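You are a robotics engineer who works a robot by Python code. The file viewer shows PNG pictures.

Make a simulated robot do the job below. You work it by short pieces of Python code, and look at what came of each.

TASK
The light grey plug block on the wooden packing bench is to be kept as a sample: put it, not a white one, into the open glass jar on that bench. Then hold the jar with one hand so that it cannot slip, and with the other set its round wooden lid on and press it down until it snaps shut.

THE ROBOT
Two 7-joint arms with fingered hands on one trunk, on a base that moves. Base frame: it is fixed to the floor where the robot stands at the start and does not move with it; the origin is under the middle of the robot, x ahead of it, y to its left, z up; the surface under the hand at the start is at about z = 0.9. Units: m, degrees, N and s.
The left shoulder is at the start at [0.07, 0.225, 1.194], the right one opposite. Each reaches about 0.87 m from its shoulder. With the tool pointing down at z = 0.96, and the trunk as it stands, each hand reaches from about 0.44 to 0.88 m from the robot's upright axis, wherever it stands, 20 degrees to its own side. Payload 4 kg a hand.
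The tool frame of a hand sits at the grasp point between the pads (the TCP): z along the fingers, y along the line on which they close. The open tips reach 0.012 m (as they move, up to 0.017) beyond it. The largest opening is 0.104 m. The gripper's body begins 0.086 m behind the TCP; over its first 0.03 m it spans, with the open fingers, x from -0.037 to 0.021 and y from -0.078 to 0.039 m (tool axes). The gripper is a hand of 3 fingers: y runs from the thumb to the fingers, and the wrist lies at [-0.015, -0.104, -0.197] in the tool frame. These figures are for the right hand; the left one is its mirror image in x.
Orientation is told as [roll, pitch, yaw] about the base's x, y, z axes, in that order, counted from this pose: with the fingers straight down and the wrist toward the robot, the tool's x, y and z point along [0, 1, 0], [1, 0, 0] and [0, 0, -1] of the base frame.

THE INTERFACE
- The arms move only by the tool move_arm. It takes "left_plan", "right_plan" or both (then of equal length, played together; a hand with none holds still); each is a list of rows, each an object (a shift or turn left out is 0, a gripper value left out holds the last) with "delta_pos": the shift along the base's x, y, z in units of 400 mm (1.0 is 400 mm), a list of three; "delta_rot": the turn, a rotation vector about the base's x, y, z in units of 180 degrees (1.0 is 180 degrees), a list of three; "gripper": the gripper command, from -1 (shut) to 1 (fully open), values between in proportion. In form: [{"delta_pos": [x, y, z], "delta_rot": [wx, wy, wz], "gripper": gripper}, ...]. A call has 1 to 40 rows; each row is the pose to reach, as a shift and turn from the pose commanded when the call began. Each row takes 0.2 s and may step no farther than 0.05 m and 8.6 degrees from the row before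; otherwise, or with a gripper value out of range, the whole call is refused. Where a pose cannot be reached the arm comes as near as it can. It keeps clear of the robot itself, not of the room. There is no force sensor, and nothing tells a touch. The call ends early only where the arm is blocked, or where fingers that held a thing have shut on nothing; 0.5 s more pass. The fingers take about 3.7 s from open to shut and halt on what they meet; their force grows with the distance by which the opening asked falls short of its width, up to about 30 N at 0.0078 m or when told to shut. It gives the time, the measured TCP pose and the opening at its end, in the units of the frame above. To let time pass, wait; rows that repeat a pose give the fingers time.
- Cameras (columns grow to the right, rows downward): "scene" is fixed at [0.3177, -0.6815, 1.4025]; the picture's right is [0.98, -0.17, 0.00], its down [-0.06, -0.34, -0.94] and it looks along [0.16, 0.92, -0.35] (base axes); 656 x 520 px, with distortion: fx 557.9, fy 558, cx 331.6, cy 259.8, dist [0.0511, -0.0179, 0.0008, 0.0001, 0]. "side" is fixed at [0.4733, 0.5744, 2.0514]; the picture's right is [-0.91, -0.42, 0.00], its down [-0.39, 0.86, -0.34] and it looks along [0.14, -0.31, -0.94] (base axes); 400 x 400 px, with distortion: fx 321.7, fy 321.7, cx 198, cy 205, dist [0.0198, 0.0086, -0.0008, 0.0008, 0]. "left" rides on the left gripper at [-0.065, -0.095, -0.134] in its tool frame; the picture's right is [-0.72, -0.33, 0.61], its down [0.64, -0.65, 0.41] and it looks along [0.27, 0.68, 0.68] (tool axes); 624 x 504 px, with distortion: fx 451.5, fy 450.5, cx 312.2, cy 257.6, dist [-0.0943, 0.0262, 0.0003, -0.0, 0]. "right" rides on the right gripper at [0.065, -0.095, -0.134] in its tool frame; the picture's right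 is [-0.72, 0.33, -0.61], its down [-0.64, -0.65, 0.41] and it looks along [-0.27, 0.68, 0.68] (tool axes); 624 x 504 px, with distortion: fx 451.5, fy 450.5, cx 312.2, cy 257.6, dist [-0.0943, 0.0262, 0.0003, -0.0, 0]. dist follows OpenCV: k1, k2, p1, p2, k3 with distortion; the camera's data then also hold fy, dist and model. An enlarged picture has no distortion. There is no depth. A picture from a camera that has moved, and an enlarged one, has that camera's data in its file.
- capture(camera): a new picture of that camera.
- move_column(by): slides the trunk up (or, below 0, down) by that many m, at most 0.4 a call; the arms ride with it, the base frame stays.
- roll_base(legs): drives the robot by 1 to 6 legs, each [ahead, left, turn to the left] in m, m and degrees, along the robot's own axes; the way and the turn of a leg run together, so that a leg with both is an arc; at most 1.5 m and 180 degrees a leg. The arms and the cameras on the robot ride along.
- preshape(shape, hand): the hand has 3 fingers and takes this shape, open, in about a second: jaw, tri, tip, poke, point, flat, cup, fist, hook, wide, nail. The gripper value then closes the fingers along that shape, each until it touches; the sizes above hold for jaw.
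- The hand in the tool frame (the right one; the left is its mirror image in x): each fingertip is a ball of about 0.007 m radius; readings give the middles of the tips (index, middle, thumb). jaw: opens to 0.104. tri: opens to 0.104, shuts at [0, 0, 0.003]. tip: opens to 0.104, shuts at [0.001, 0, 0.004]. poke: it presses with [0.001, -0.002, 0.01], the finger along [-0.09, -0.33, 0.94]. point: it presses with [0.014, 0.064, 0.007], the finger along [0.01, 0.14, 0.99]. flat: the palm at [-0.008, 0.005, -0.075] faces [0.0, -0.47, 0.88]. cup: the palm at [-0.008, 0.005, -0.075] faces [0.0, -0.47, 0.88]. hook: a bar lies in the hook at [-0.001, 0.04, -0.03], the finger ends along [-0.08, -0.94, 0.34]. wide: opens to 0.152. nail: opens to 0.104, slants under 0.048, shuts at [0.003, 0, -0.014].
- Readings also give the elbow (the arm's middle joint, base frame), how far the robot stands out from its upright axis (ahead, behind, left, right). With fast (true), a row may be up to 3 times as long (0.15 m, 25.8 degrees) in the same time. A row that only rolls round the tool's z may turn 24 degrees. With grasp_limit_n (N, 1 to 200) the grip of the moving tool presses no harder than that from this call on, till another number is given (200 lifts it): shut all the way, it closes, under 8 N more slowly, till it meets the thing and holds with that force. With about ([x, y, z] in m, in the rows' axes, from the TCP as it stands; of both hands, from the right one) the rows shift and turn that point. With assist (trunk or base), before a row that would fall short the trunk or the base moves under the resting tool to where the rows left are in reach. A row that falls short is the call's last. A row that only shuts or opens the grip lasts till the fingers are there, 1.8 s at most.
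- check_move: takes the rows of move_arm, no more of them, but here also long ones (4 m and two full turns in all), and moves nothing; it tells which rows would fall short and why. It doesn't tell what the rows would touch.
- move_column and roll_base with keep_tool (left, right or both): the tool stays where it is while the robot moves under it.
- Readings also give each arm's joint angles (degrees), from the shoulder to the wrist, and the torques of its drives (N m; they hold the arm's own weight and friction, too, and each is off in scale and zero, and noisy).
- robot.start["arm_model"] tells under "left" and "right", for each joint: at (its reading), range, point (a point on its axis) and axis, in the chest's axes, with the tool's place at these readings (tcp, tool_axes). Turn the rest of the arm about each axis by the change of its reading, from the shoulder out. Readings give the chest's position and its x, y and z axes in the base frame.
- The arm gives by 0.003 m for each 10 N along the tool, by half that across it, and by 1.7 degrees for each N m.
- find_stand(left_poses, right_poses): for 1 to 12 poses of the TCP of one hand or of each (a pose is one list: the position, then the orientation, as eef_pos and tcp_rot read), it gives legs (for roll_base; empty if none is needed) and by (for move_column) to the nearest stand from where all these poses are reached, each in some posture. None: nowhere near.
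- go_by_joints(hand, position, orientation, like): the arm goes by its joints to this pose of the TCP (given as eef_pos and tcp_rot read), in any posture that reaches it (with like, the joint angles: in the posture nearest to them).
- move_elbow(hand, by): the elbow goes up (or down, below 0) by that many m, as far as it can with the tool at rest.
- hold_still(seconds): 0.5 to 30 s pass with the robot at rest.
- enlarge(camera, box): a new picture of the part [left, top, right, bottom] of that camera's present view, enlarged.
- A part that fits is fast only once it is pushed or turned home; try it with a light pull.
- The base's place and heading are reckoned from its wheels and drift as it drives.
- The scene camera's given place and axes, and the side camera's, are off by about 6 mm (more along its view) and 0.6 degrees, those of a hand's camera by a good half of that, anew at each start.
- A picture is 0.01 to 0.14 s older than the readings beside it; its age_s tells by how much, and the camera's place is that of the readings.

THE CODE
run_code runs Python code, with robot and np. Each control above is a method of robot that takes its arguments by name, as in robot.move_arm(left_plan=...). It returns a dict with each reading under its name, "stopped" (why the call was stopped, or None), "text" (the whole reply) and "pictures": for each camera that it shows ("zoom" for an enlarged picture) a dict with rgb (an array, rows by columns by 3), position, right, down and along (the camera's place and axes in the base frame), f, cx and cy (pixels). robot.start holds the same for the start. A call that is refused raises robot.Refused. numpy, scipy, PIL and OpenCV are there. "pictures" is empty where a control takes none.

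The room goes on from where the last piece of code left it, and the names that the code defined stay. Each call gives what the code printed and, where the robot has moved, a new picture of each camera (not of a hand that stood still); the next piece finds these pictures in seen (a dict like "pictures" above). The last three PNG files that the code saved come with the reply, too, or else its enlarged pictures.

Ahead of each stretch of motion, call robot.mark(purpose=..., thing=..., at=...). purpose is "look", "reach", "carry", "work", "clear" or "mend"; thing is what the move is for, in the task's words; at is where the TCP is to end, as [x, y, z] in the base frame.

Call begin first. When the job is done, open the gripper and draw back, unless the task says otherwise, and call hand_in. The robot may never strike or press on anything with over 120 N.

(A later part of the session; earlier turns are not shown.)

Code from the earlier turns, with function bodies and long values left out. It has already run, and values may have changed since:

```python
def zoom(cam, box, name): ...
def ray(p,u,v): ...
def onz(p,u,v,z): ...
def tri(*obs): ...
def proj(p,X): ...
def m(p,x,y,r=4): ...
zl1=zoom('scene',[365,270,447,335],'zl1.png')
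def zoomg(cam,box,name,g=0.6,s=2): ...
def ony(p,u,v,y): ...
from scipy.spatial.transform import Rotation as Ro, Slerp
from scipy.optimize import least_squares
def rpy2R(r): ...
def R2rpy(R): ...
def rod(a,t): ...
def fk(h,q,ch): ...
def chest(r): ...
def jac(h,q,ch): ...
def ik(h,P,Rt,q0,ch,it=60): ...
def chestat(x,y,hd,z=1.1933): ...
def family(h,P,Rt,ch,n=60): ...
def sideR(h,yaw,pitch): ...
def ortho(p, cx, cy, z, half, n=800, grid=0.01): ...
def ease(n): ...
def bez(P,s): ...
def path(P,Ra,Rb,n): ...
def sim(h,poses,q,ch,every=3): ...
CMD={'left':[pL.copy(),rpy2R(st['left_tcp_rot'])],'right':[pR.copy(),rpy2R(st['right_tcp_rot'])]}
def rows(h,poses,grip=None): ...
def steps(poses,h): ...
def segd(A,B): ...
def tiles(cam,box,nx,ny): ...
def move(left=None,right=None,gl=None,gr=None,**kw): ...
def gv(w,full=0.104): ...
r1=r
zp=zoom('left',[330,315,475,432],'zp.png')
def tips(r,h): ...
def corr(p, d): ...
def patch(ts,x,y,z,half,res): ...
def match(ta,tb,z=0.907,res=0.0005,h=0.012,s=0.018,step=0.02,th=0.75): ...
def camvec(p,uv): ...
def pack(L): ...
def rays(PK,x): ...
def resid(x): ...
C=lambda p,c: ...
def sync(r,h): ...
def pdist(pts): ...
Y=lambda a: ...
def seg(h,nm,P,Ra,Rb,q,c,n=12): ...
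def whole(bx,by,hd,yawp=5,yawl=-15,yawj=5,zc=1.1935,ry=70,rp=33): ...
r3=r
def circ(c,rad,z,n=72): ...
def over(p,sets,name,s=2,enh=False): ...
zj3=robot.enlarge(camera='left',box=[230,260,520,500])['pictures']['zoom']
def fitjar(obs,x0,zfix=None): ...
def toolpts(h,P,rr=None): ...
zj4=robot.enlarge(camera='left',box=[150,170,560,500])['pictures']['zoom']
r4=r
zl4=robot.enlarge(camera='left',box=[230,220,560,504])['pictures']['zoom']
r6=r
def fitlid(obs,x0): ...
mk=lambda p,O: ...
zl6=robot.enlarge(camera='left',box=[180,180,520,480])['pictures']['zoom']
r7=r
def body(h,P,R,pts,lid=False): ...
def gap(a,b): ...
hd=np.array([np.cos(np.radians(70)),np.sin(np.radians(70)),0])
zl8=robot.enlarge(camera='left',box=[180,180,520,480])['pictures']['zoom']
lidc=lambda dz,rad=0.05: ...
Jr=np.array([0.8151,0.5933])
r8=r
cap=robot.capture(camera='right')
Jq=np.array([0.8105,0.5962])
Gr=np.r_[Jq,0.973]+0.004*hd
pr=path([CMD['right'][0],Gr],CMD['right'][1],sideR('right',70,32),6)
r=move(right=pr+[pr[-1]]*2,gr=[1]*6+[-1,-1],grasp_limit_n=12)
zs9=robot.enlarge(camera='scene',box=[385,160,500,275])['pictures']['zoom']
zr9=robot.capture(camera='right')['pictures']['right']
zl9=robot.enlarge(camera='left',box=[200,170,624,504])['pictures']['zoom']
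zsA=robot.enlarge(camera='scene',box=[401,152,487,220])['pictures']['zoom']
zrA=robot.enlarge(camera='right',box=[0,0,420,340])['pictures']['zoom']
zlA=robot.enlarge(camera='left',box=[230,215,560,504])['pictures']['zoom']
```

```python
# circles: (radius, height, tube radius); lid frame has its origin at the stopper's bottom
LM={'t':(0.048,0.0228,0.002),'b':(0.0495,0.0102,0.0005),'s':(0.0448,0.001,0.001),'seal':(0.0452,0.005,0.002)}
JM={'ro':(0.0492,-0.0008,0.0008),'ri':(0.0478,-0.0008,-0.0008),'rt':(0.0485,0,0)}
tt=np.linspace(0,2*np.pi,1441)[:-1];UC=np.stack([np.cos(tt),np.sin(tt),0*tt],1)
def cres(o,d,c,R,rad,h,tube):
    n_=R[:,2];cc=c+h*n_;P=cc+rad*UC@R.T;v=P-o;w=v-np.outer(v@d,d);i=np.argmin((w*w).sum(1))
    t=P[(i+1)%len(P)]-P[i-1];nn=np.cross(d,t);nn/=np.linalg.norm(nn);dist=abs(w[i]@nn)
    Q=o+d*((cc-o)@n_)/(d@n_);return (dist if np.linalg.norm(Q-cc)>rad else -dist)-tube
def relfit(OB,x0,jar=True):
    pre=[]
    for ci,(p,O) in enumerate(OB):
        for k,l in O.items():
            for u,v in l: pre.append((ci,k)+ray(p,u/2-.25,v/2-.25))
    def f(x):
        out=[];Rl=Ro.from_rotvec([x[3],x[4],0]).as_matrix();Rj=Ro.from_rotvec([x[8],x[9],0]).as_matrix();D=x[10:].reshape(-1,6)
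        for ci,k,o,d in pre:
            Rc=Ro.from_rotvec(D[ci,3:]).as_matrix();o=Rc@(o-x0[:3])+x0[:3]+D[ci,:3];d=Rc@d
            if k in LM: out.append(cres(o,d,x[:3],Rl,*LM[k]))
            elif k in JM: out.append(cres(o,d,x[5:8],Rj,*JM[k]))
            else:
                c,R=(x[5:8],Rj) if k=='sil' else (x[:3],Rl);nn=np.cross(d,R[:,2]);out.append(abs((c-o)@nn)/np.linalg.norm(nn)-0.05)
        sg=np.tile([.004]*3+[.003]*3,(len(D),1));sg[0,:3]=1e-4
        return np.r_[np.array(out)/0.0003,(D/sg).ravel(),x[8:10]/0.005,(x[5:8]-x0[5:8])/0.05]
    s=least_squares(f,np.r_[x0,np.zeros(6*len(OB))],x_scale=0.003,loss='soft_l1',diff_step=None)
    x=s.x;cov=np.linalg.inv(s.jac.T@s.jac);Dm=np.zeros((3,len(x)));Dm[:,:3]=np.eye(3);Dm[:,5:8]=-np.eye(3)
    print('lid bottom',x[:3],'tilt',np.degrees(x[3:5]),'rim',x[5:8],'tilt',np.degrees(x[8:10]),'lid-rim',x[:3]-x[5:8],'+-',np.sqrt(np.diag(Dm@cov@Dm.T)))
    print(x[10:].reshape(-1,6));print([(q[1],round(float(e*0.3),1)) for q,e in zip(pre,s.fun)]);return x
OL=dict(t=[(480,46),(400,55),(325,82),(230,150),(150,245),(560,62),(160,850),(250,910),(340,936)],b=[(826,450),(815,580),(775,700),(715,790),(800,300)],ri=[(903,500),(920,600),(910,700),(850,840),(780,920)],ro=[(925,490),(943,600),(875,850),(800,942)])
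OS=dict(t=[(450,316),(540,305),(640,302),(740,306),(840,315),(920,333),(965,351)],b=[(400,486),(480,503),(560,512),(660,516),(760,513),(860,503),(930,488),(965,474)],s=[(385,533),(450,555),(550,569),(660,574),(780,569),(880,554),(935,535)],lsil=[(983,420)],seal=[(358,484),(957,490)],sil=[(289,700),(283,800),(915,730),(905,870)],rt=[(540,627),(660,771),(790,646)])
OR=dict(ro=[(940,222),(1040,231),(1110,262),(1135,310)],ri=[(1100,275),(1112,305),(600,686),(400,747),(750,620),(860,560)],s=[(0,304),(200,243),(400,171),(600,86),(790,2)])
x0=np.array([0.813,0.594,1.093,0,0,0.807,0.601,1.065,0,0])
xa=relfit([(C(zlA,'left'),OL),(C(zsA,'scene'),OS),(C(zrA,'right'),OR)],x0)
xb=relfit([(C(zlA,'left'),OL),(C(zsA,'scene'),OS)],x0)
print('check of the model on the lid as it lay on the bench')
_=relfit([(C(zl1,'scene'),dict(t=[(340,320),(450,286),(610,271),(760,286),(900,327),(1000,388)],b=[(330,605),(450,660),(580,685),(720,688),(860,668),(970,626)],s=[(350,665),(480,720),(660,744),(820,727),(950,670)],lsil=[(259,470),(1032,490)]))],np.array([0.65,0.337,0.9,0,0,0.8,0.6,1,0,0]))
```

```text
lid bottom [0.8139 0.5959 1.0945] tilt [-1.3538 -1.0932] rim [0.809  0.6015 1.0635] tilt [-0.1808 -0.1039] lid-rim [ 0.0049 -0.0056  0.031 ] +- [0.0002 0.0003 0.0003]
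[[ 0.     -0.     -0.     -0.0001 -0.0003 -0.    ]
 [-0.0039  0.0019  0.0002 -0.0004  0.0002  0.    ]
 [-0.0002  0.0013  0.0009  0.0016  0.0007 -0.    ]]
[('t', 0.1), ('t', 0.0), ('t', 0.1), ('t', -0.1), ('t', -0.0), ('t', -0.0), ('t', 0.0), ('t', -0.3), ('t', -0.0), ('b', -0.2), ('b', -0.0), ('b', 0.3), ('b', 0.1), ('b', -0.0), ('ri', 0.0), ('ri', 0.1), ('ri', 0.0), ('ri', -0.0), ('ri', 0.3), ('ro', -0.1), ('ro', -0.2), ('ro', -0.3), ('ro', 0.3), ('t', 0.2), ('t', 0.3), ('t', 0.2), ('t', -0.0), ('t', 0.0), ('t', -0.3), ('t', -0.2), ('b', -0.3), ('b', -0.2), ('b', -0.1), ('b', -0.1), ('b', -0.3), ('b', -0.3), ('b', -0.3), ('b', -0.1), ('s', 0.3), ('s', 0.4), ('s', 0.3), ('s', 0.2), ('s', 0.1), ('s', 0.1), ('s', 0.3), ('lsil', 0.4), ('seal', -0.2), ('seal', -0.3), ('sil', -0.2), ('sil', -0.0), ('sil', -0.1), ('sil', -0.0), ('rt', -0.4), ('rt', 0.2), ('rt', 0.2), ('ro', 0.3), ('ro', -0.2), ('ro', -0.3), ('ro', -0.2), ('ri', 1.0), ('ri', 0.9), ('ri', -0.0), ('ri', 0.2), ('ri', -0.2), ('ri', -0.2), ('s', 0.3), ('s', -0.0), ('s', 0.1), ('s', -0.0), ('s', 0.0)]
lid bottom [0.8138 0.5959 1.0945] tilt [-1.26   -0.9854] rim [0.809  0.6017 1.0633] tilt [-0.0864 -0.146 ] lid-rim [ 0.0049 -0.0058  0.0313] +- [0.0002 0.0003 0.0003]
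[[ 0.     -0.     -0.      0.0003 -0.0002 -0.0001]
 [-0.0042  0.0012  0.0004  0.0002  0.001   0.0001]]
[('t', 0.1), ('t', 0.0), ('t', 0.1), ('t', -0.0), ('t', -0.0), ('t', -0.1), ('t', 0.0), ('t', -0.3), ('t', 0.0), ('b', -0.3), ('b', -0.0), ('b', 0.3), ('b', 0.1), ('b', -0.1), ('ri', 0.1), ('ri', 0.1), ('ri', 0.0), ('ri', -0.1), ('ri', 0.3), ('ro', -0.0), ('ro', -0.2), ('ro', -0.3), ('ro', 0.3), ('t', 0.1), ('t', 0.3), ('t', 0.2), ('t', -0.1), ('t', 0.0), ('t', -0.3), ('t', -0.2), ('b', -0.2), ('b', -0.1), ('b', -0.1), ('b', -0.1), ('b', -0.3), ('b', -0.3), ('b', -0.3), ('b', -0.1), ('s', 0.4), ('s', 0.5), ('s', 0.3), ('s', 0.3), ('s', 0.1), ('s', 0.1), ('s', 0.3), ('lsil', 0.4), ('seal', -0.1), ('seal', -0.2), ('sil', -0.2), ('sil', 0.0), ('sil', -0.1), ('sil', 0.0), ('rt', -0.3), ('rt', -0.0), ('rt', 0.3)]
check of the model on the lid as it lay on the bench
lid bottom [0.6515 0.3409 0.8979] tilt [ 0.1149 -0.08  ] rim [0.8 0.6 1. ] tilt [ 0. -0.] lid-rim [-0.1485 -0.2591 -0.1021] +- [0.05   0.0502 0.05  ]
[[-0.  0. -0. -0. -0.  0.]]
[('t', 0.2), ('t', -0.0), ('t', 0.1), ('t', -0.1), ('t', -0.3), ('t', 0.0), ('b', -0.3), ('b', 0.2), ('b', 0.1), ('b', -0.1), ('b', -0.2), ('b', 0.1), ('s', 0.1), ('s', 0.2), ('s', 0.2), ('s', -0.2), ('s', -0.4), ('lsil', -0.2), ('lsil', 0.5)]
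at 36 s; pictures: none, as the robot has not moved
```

```python
dR=Ro.from_rotvec(np.radians([1.25,1.0,0])).as_matrix()
arm=xa[:3]-np.array(r['left_eef_pos'])
dP=np.array([-0.0049,0.0057,-0.0275])+(arm-dR@arm)
P_,R_=CMD['left']
pl=path([P_,P_+dP*[1,1,0.5],P_+dP],R_,dR@R_,4)
robot.mark(purpose='carry',thing='round wooden lid',at=(P_+dP-[0,0,0.004]).tolist())
r=move(pl)
zsB=robot.enlarge(camera='scene',box=[401,160,487,228])['pictures']['zoom'];over(zsB,[],'o1.png',enh=True)
zrB=robot.enlarge(camera='right',box=[0,0,420,340])['pictures']['zoom'];over(zrB,[],'o2.png',enh=True)
zlB=robot.enlarge(camera='left',box=[230,215,560,504])['pictures']['zoom'];over(zlB,[],'o3.png',enh=True)
```

```text
t: 37.2
left_eef_pos: [0.8082, 0.5993, 1.0897]
left_tcp_rot: [1.4, 0.9, 5.1]
left_finger_gap: 0.0918
left_shape: wide
left_fingertips: [[-0.0058, 0.0515, 0.004], [0.0112, 0.0524, 0.0042], [0.0, -0.0558, 0.0027]]
left_joint angles: [81.6, 31.7, -43.2, 47.2, 55.3, -73.4, 17.6]
left_joint torques: [21.65, 6.58, 3.51, 4.29, -0.16, 0.65, 0.0]
left_elbow: [0.3948, 0.6407, 1.2047]
right_eef_pos: [0.8106, 0.6013, 0.9734]
right_tcp_rot: [58.0, -0.1, -19.9]
right_finger_gap: 0.0989
right_shape: wide
right_fingertips: [[0.0062, 0.0541, 0.0045], [-0.0118, 0.0502, 0.0041], [-0.0007, -0.0617, 0.0001]]
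right_joint angles: [78.1, 9.7, -76.8, 47.5, -162.0, 37.8, -35.0]
right_joint torques: [19.93, 3.59, 5.21, -0.12, -0.67, -0.15, 0.13]
right_elbow: [0.4932, 0.1976, 1.133]
left joints allow a turn about the tool's z of: [30.0, -50.0]
trunk travel left (down, up): [-0.609, 0.331]
robot x, y, heading: [0.0641, 0.2688, 13.4]
stands out: [0.874, 0.346, 0.364, 0.308]
chest position: [0.07, 0.272, 1.1919]
chest axes: [[0.9734, 0.2292, -0.0036], [-0.2293, 0.9734, -0.0007], [0.0034, 0.0015, 1.0]]
at 37 s; pictures: scene, left, side, o1.png, o2.png, o3.png
```

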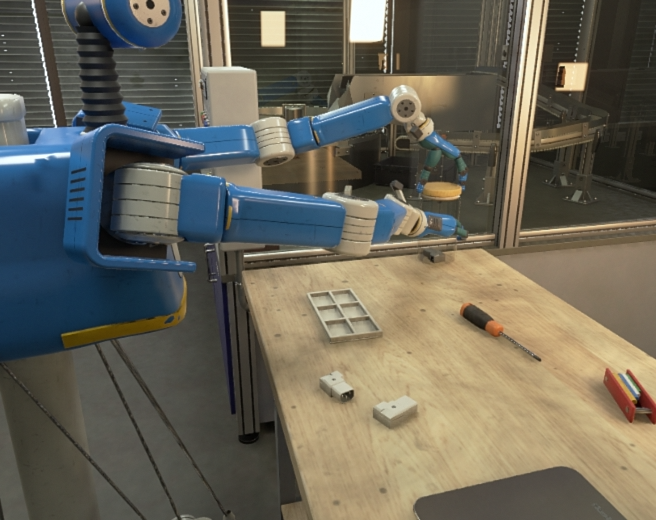

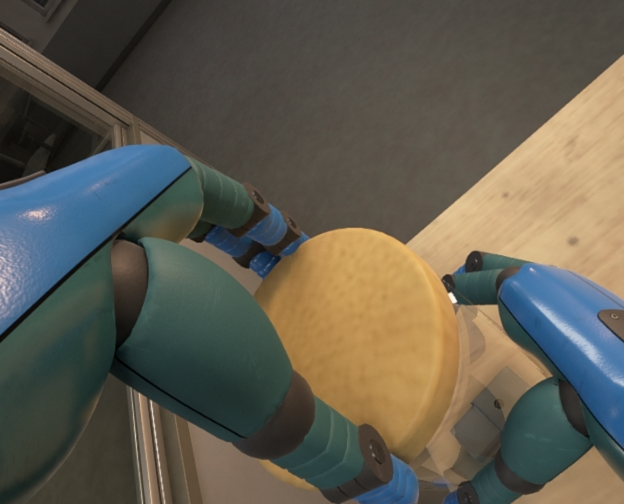

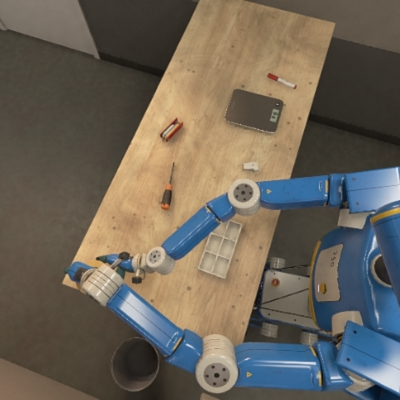

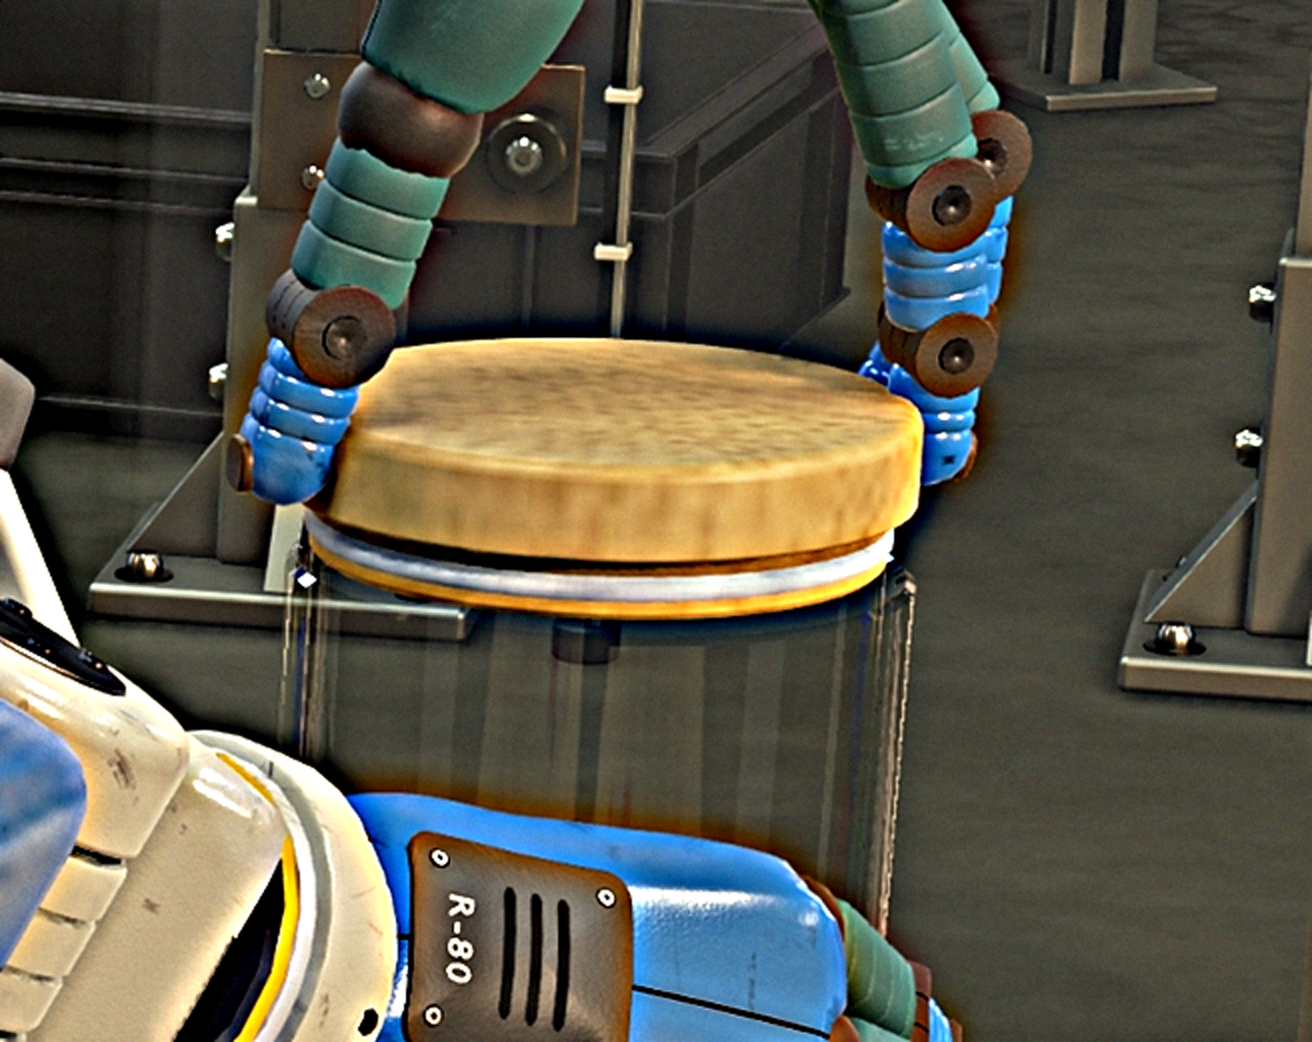

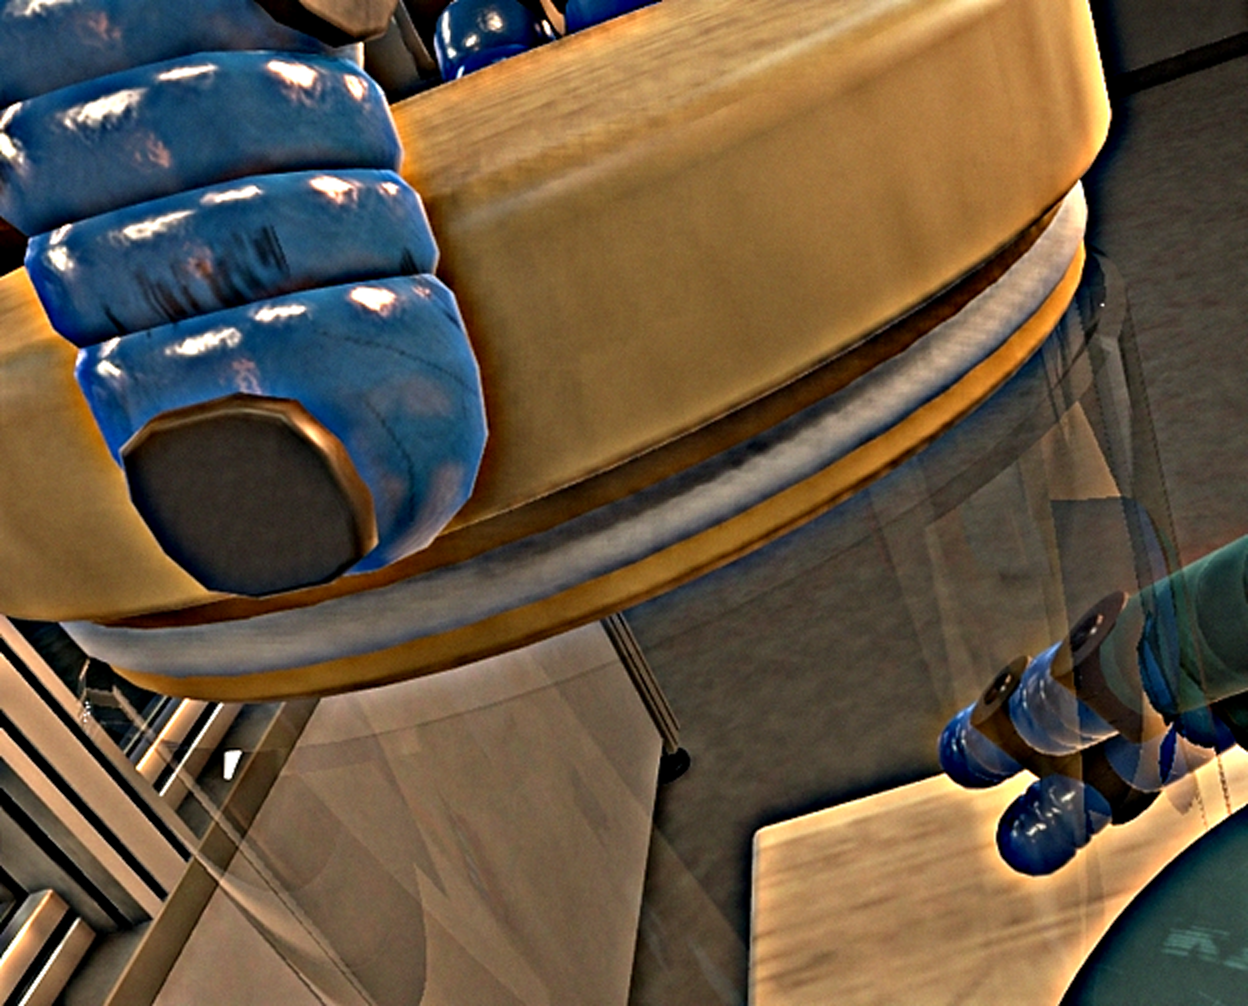

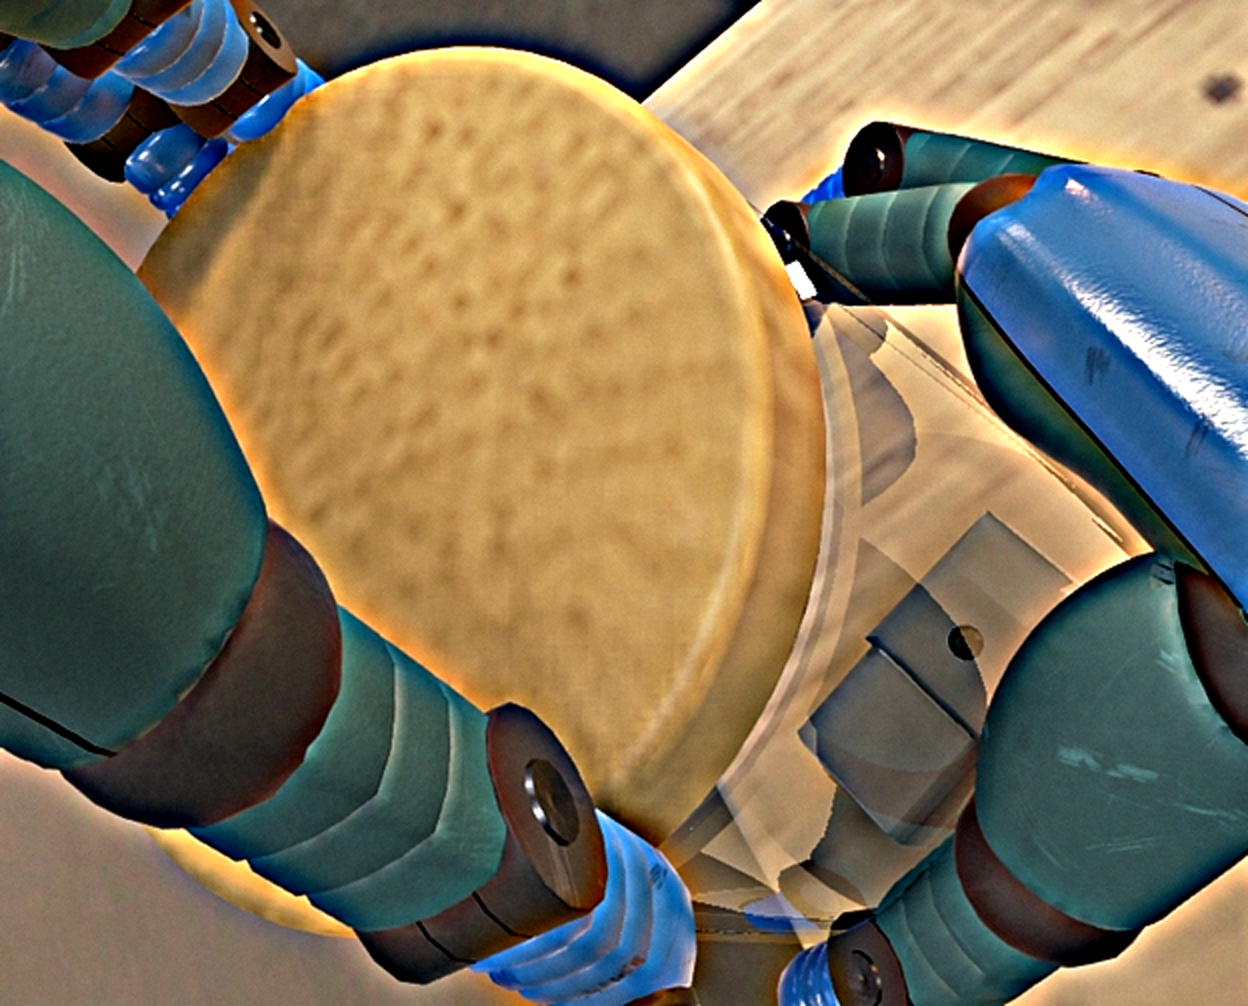

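```python
r10=r
OLb=dict(t=OL['t'],b=OL['b'],ri=[(838,480),(826,600),(795,690),(745,775)],ro=[(862,480),(855,580),(830,665),(760,790)])
OSb=dict(t=[(400,348),(480,339),(560,337),(660,341),(760,353),(850,372),(905,398)],b=[(350,528),(440,548),(540,560),(640,564),(740,560),(830,548),(890,530)],s=[(330,568),(400,595),(500,611),(620,618),(740,614),(830,600),(875,580)],lsil=[(921,470)],seal=[(303,520),(894,535)],sil=[(289,578),(283,678),(914,610),(905,748)],rt=[(660,648)])
ORb=dict(ro=[(1110,260),(1132,310)],ri=[(1108,290),(600,670),(400,733),(700,628),(860,546)],s=[(200,701),(340,694),(500,654),(700,577),(850,498),(980,405),(1060,322)],b=[(60,621),(180,608),(500,517),(700,428),(900,318),(1040,218)],t=[(400,102),(530,48),(650,3)],lsil=[(1100,60)])
x0=np.array([0.809,0.601,1.067,0,0,0.809,0.601,1.0635,0,0])
xb=relfit([(C(zlB,'left'),OLb),(C(zsB,'scene'),OSb),(C(zrB,'right'),ORb)],x0)
```

```text
lid bottom [0.8071 0.6016 1.0662] tilt [-0.5916 -0.1178] rim [0.8087 0.6027 1.0628] tilt [0.0373 0.0836] lid-rim [-0.0017 -0.0012  0.0034] +- [0.0002 0.0003 0.0003]
[[ 0.     -0.      0.     -0.0001  0.0004 -0.    ]
 [-0.0048  0.0017 -0.0005 -0.0006 -0.0005  0.    ]
 [-0.0005  0.0021 -0.0015  0.0004 -0.0004 -0.    ]]
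[('t', 0.1), ('t', -0.0), ('t', 0.1), ('t', -0.0), ('t', 0.1), ('t', -0.0), ('t', 0.1), ('t', -0.3), ('t', -0.1), ('b', -0.2), ('b', 0.0), ('b', 0.2), ('b', 0.0), ('b', -0.0), ('ri', 0.0), ('ri', 0.3), ('ri', 0.5), ('ri', 0.9), ('ro', -0.4), ('ro', -0.2), ('ro', -0.2), ('ro', -0.0), ('t', 0.1), ('t', 0.2), ('t', 0.1), ('t', 0.0), ('t', -0.1), ('t', -0.1), ('t', -0.2), ('b', -0.0), ('b', -0.1), ('b', -0.1), ('b', -0.1), ('b', -0.2), ('b', -0.3), ('b', -0.2), ('s', 0.2), ('s', 0.3), ('s', 0.1), ('s', -0.0), ('s', 0.0), ('s', 0.3), ('s', 0.4), ('lsil', 0.3), ('seal', -0.1), ('seal', -0.3), ('sil', -0.1), ('sil', -0.0), ('sil', -0.2), ('sil', 0.1), ('rt', 0.3), ('ro', -0.2), ('ro', -0.1), ('ri', 1.2), ('ri', -0.1), ('ri', 0.1), ('ri', -0.2), ('ri', -0.2), ('s', -0.0), ('s', 0.2), ('s', 0.2), ('s', 0.3), ('s', 0.3), ('s', 0.1), ('s', 0.1), ('b', -0.2), ('b', -0.1), ('b', 0.1), ('b', -0.1), ('b', -0.2), ('b', -0.2), ('t', -0.2), ('t', 0.1), ('t', 0.1), ('lsil', -0.1)]
at 37 s; pictures: none, as the robot has not moved
```

```python
P_,R_=CMD['left'];Rn=Ro.from_rotvec(np.radians([0.5,0.1,0])).as_matrix()@R_
Pc=P_+[0.0015,0.0009,0]
pl=[(Pc-[0,0,d],Rn) for d in(0.001,0.003,0.006,0.009,0.012,0.015,0.0175,0.019)]
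robot.mark(purpose='work',thing='round wooden lid',at=(Pc-[0,0,0.0132]).tolist())
r=move(pl)
def look():
    global zsB,zrB,zlB
    zsB=robot.enlarge(camera='scene',box=[401,160,487,228])['pictures']['zoom'];over(zsB,[],'o1.png',enh=True)
    zrB=robot.enlarge(camera='right',box=[0,0,420,340])['pictures']['zoom'];over(zrB,[],'o2.png',enh=False)
    zlB=robot.enlarge(camera='left',box=[230,215,560,504])['pictures']['zoom'];over(zlB,[],'o3.png',enh=False)
look()
```

```text
t: 39.0
left_eef_pos: [0.81, 0.5999, 1.0768]
left_tcp_rot: [1.8, 0.7, 5.1]
left_finger_gap: 0.0918
left_shape: wide
left_fingertips: [[-0.0058, 0.0515, 0.004], [0.0117, 0.0506, 0.0037], [-0.0006, -0.0575, 0.0018]]
left_joint angles: [80.6, 31.2, -43.4, 46.7, 54.4, -71.9, 17.4]
left_joint torques: [13.91, 6.17, 1.43, 1.36, -0.25, -0.01, -0.18]
left_elbow: [0.3963, 0.6405, 1.1978]
right_eef_pos: [0.8106, 0.5997, 0.9731]
right_tcp_rot: [58.1, -0.1, -20.0]
right_finger_gap: 0.0898
right_shape: wide
right_fingertips: [[0.0062, 0.0541, 0.0045], [-0.0111, 0.0509, 0.0045], [0.0002, -0.0584, 0.0015]]
right_joint angles: [78.0, 9.5, -76.8, 47.1, -162.1, 37.6, -35.0]
right_joint torques: [21.18, 4.73, 6.13, -0.3, -0.97, -0.11, 0.18]
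right_elbow: [0.4919, 0.1986, 1.1319]
left joints allow a turn about the tool's z of: [30.0, -50.0]
trunk travel left (down, up): [-0.609, 0.331]
robot x, y, heading: [0.0641, 0.2688, 13.4]
stands out: [0.875, 0.346, 0.363, 0.308]
chest position: [0.0697, 0.272, 1.1941]
chest axes: [[0.9734, 0.2293, -0.0023], [-0.2293, 0.9734, -0.0005], [0.0021, 0.0011, 1.0]]
at 39 s; pictures: scene, right, left, side, o1.png, o2.png, o3.png
```

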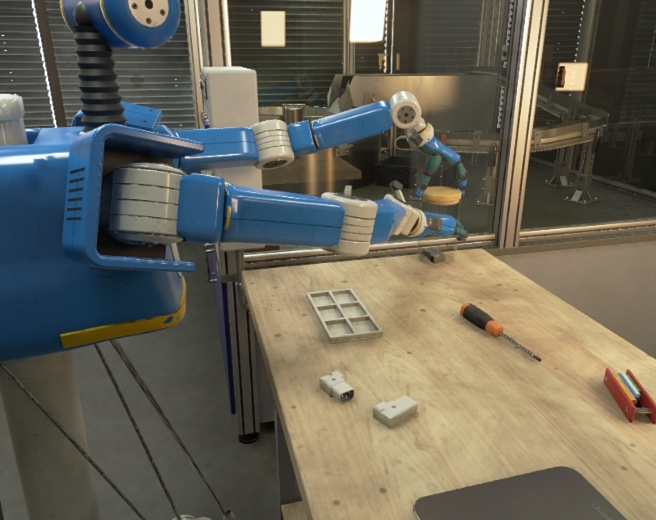

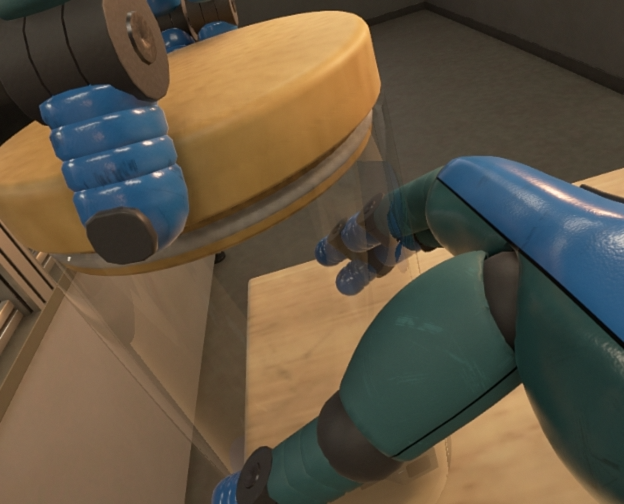

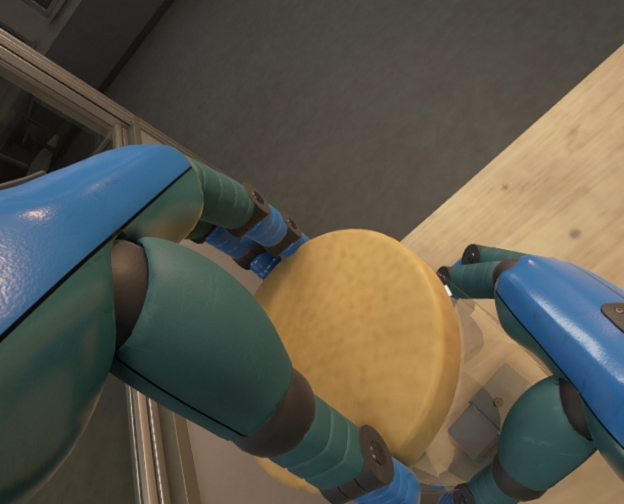

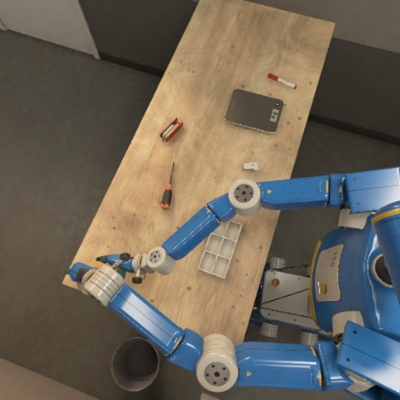

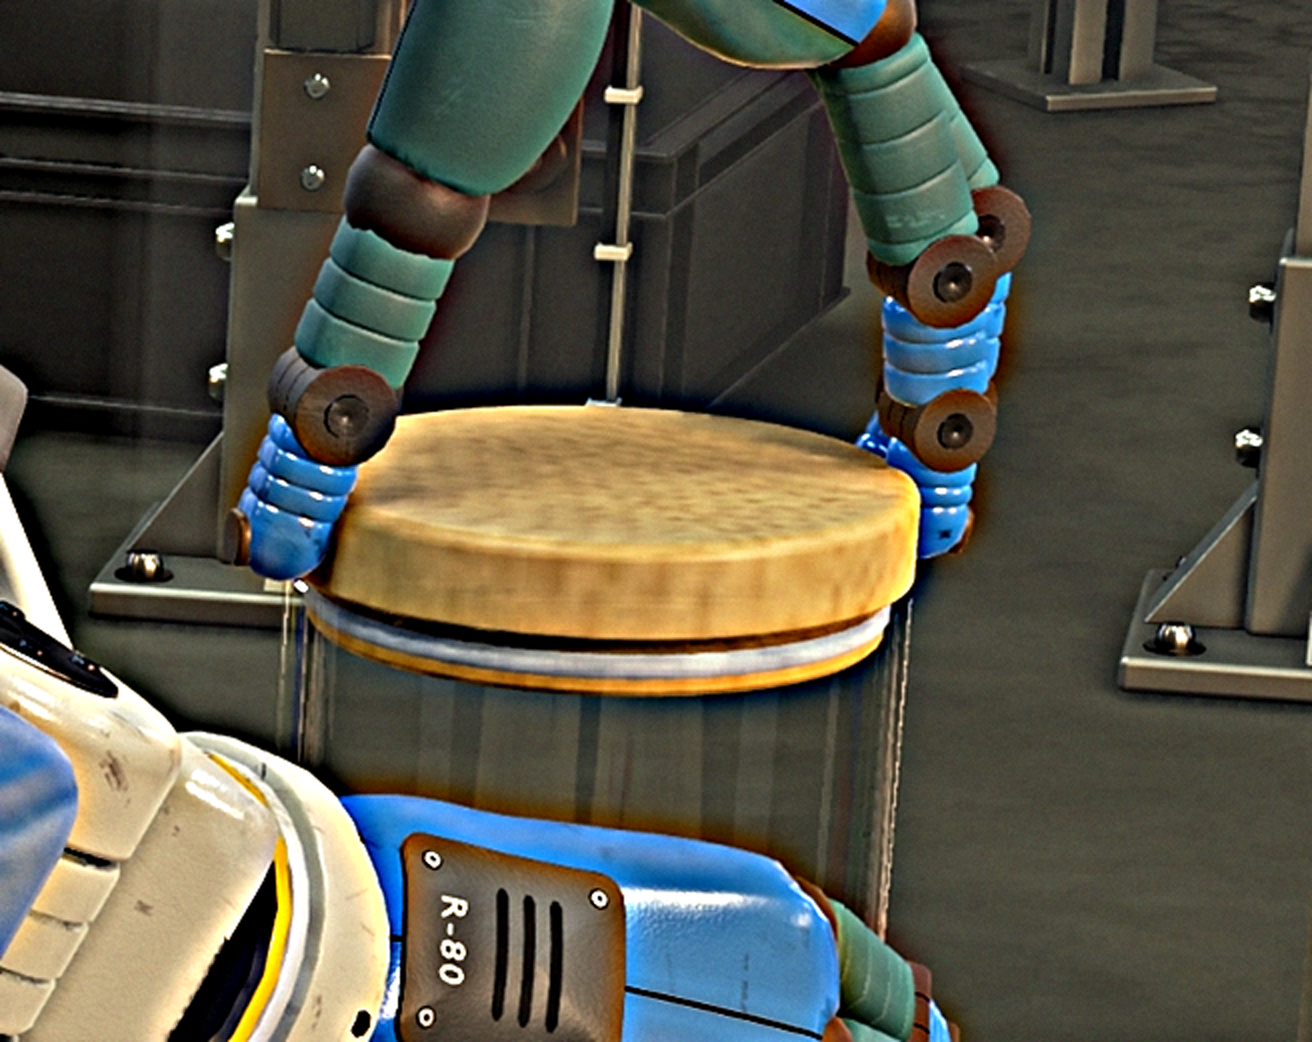

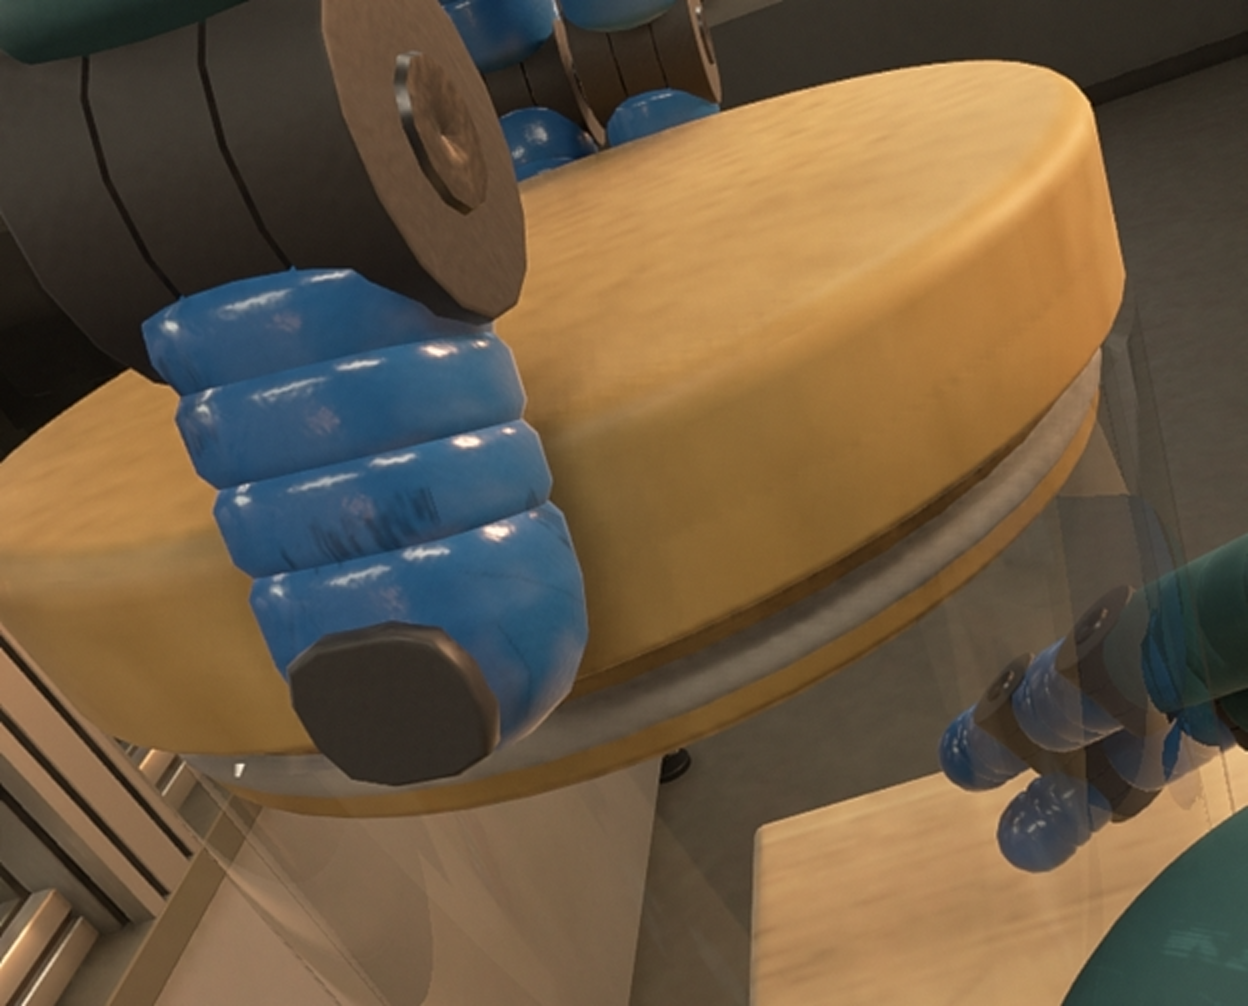

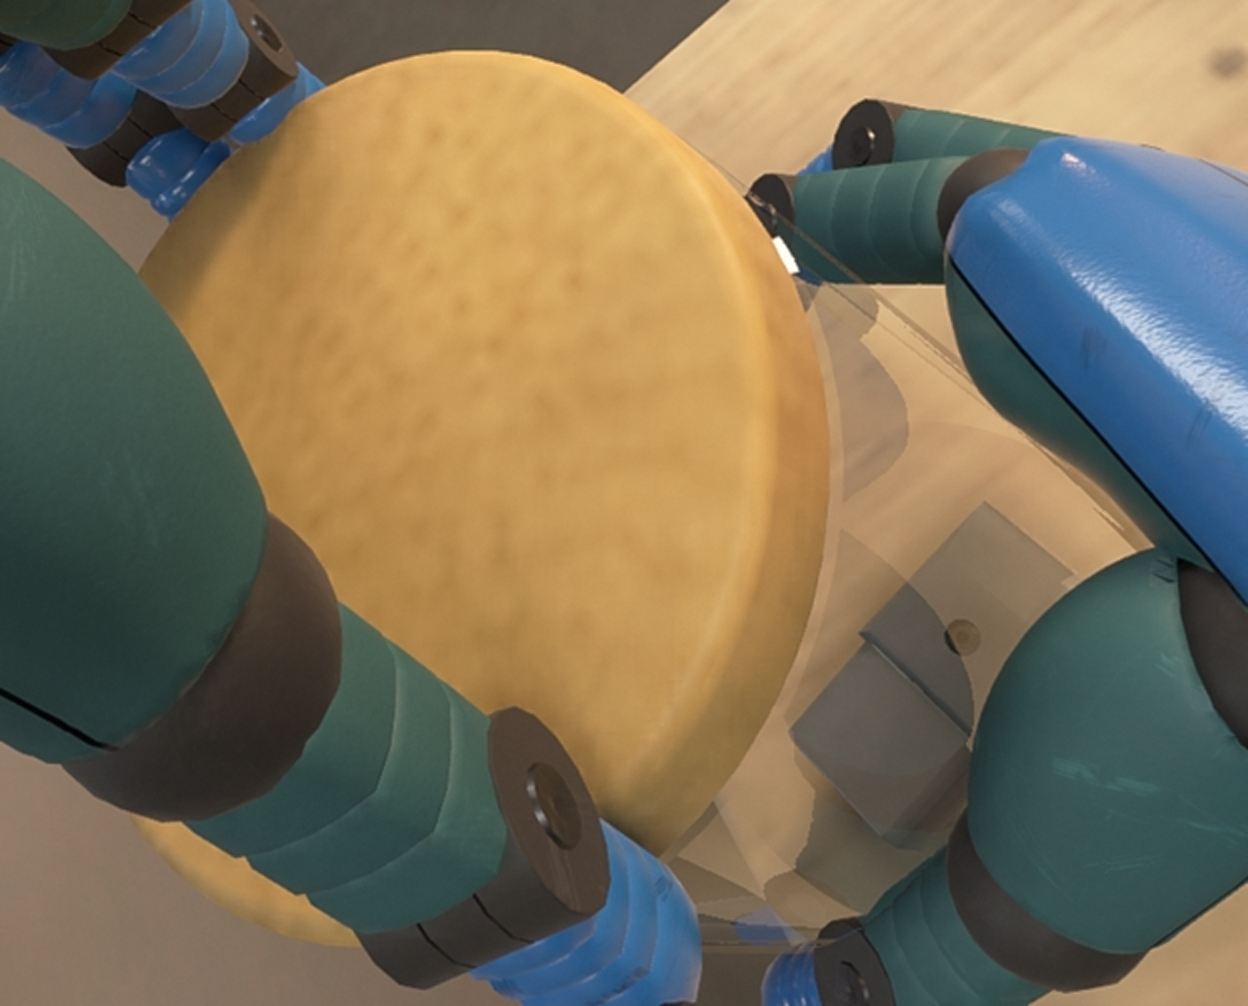

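```python
r11=r;zs11,zr11,zl11=zsB,zrB,zlB
pl=[(Pc-[0,0,d],Rn) for d in(0.0215,0.024,0.0265,0.029)]
r=move(pl);look()
```

```text
t: 40.2
left_eef_pos: [0.8093, 0.5992, 1.0746]
left_tcp_rot: [1.8, 0.3, 5.0]
left_finger_gap: 0.0958
left_shape: wide
left_fingertips: [[-0.0059, 0.0492, 0.0037], [0.0115, 0.0499, 0.0043], [-0.0006, -0.0575, 0.0018]]
left_joint angles: [80.2, 31.1, -43.3, 46.7, 54.2, -71.4, 17.4]
left_joint torques: [7.33, 2.89, -0.12, -1.59, 0.2, -1.12, -0.25]
left_elbow: [0.3937, 0.638, 1.1963]
right_eef_pos: [0.8097, 0.6001, 0.9736]
right_tcp_rot: [58.2, -0.1, -20.1]
right_finger_gap: 0.0928
right_shape: wide
right_fingertips: [[0.006, 0.0577, 0.0029], [-0.0121, 0.0507, 0.0037], [-0.0005, -0.0597, 0.0013]]
right_joint angles: [78.0, 9.2, -76.8, 46.4, -161.9, 37.2, -35.1]
right_joint torques: [22.68, 4.9, 6.32, 1.09, -0.95, -0.38, 0.09]
right_elbow: [0.4919, 0.1993, 1.1317]
left joints allow a turn about the tool's z of: [30.0, -50.0]
trunk travel left (down, up): [-0.609, 0.331]
robot x, y, heading: [0.0641, 0.2688, 13.4]
stands out: [0.875, 0.346, 0.363, 0.308]
chest position: [0.0676, 0.2719, 1.1934]
chest axes: [[0.9734, 0.2292, -0.0007], [-0.2292, 0.9734, -0.0002], [0.0007, 0.0003, 1.0]]
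at 40 s; pictures: scene, right, left, side, o1.png, o2.png, o3.png
```

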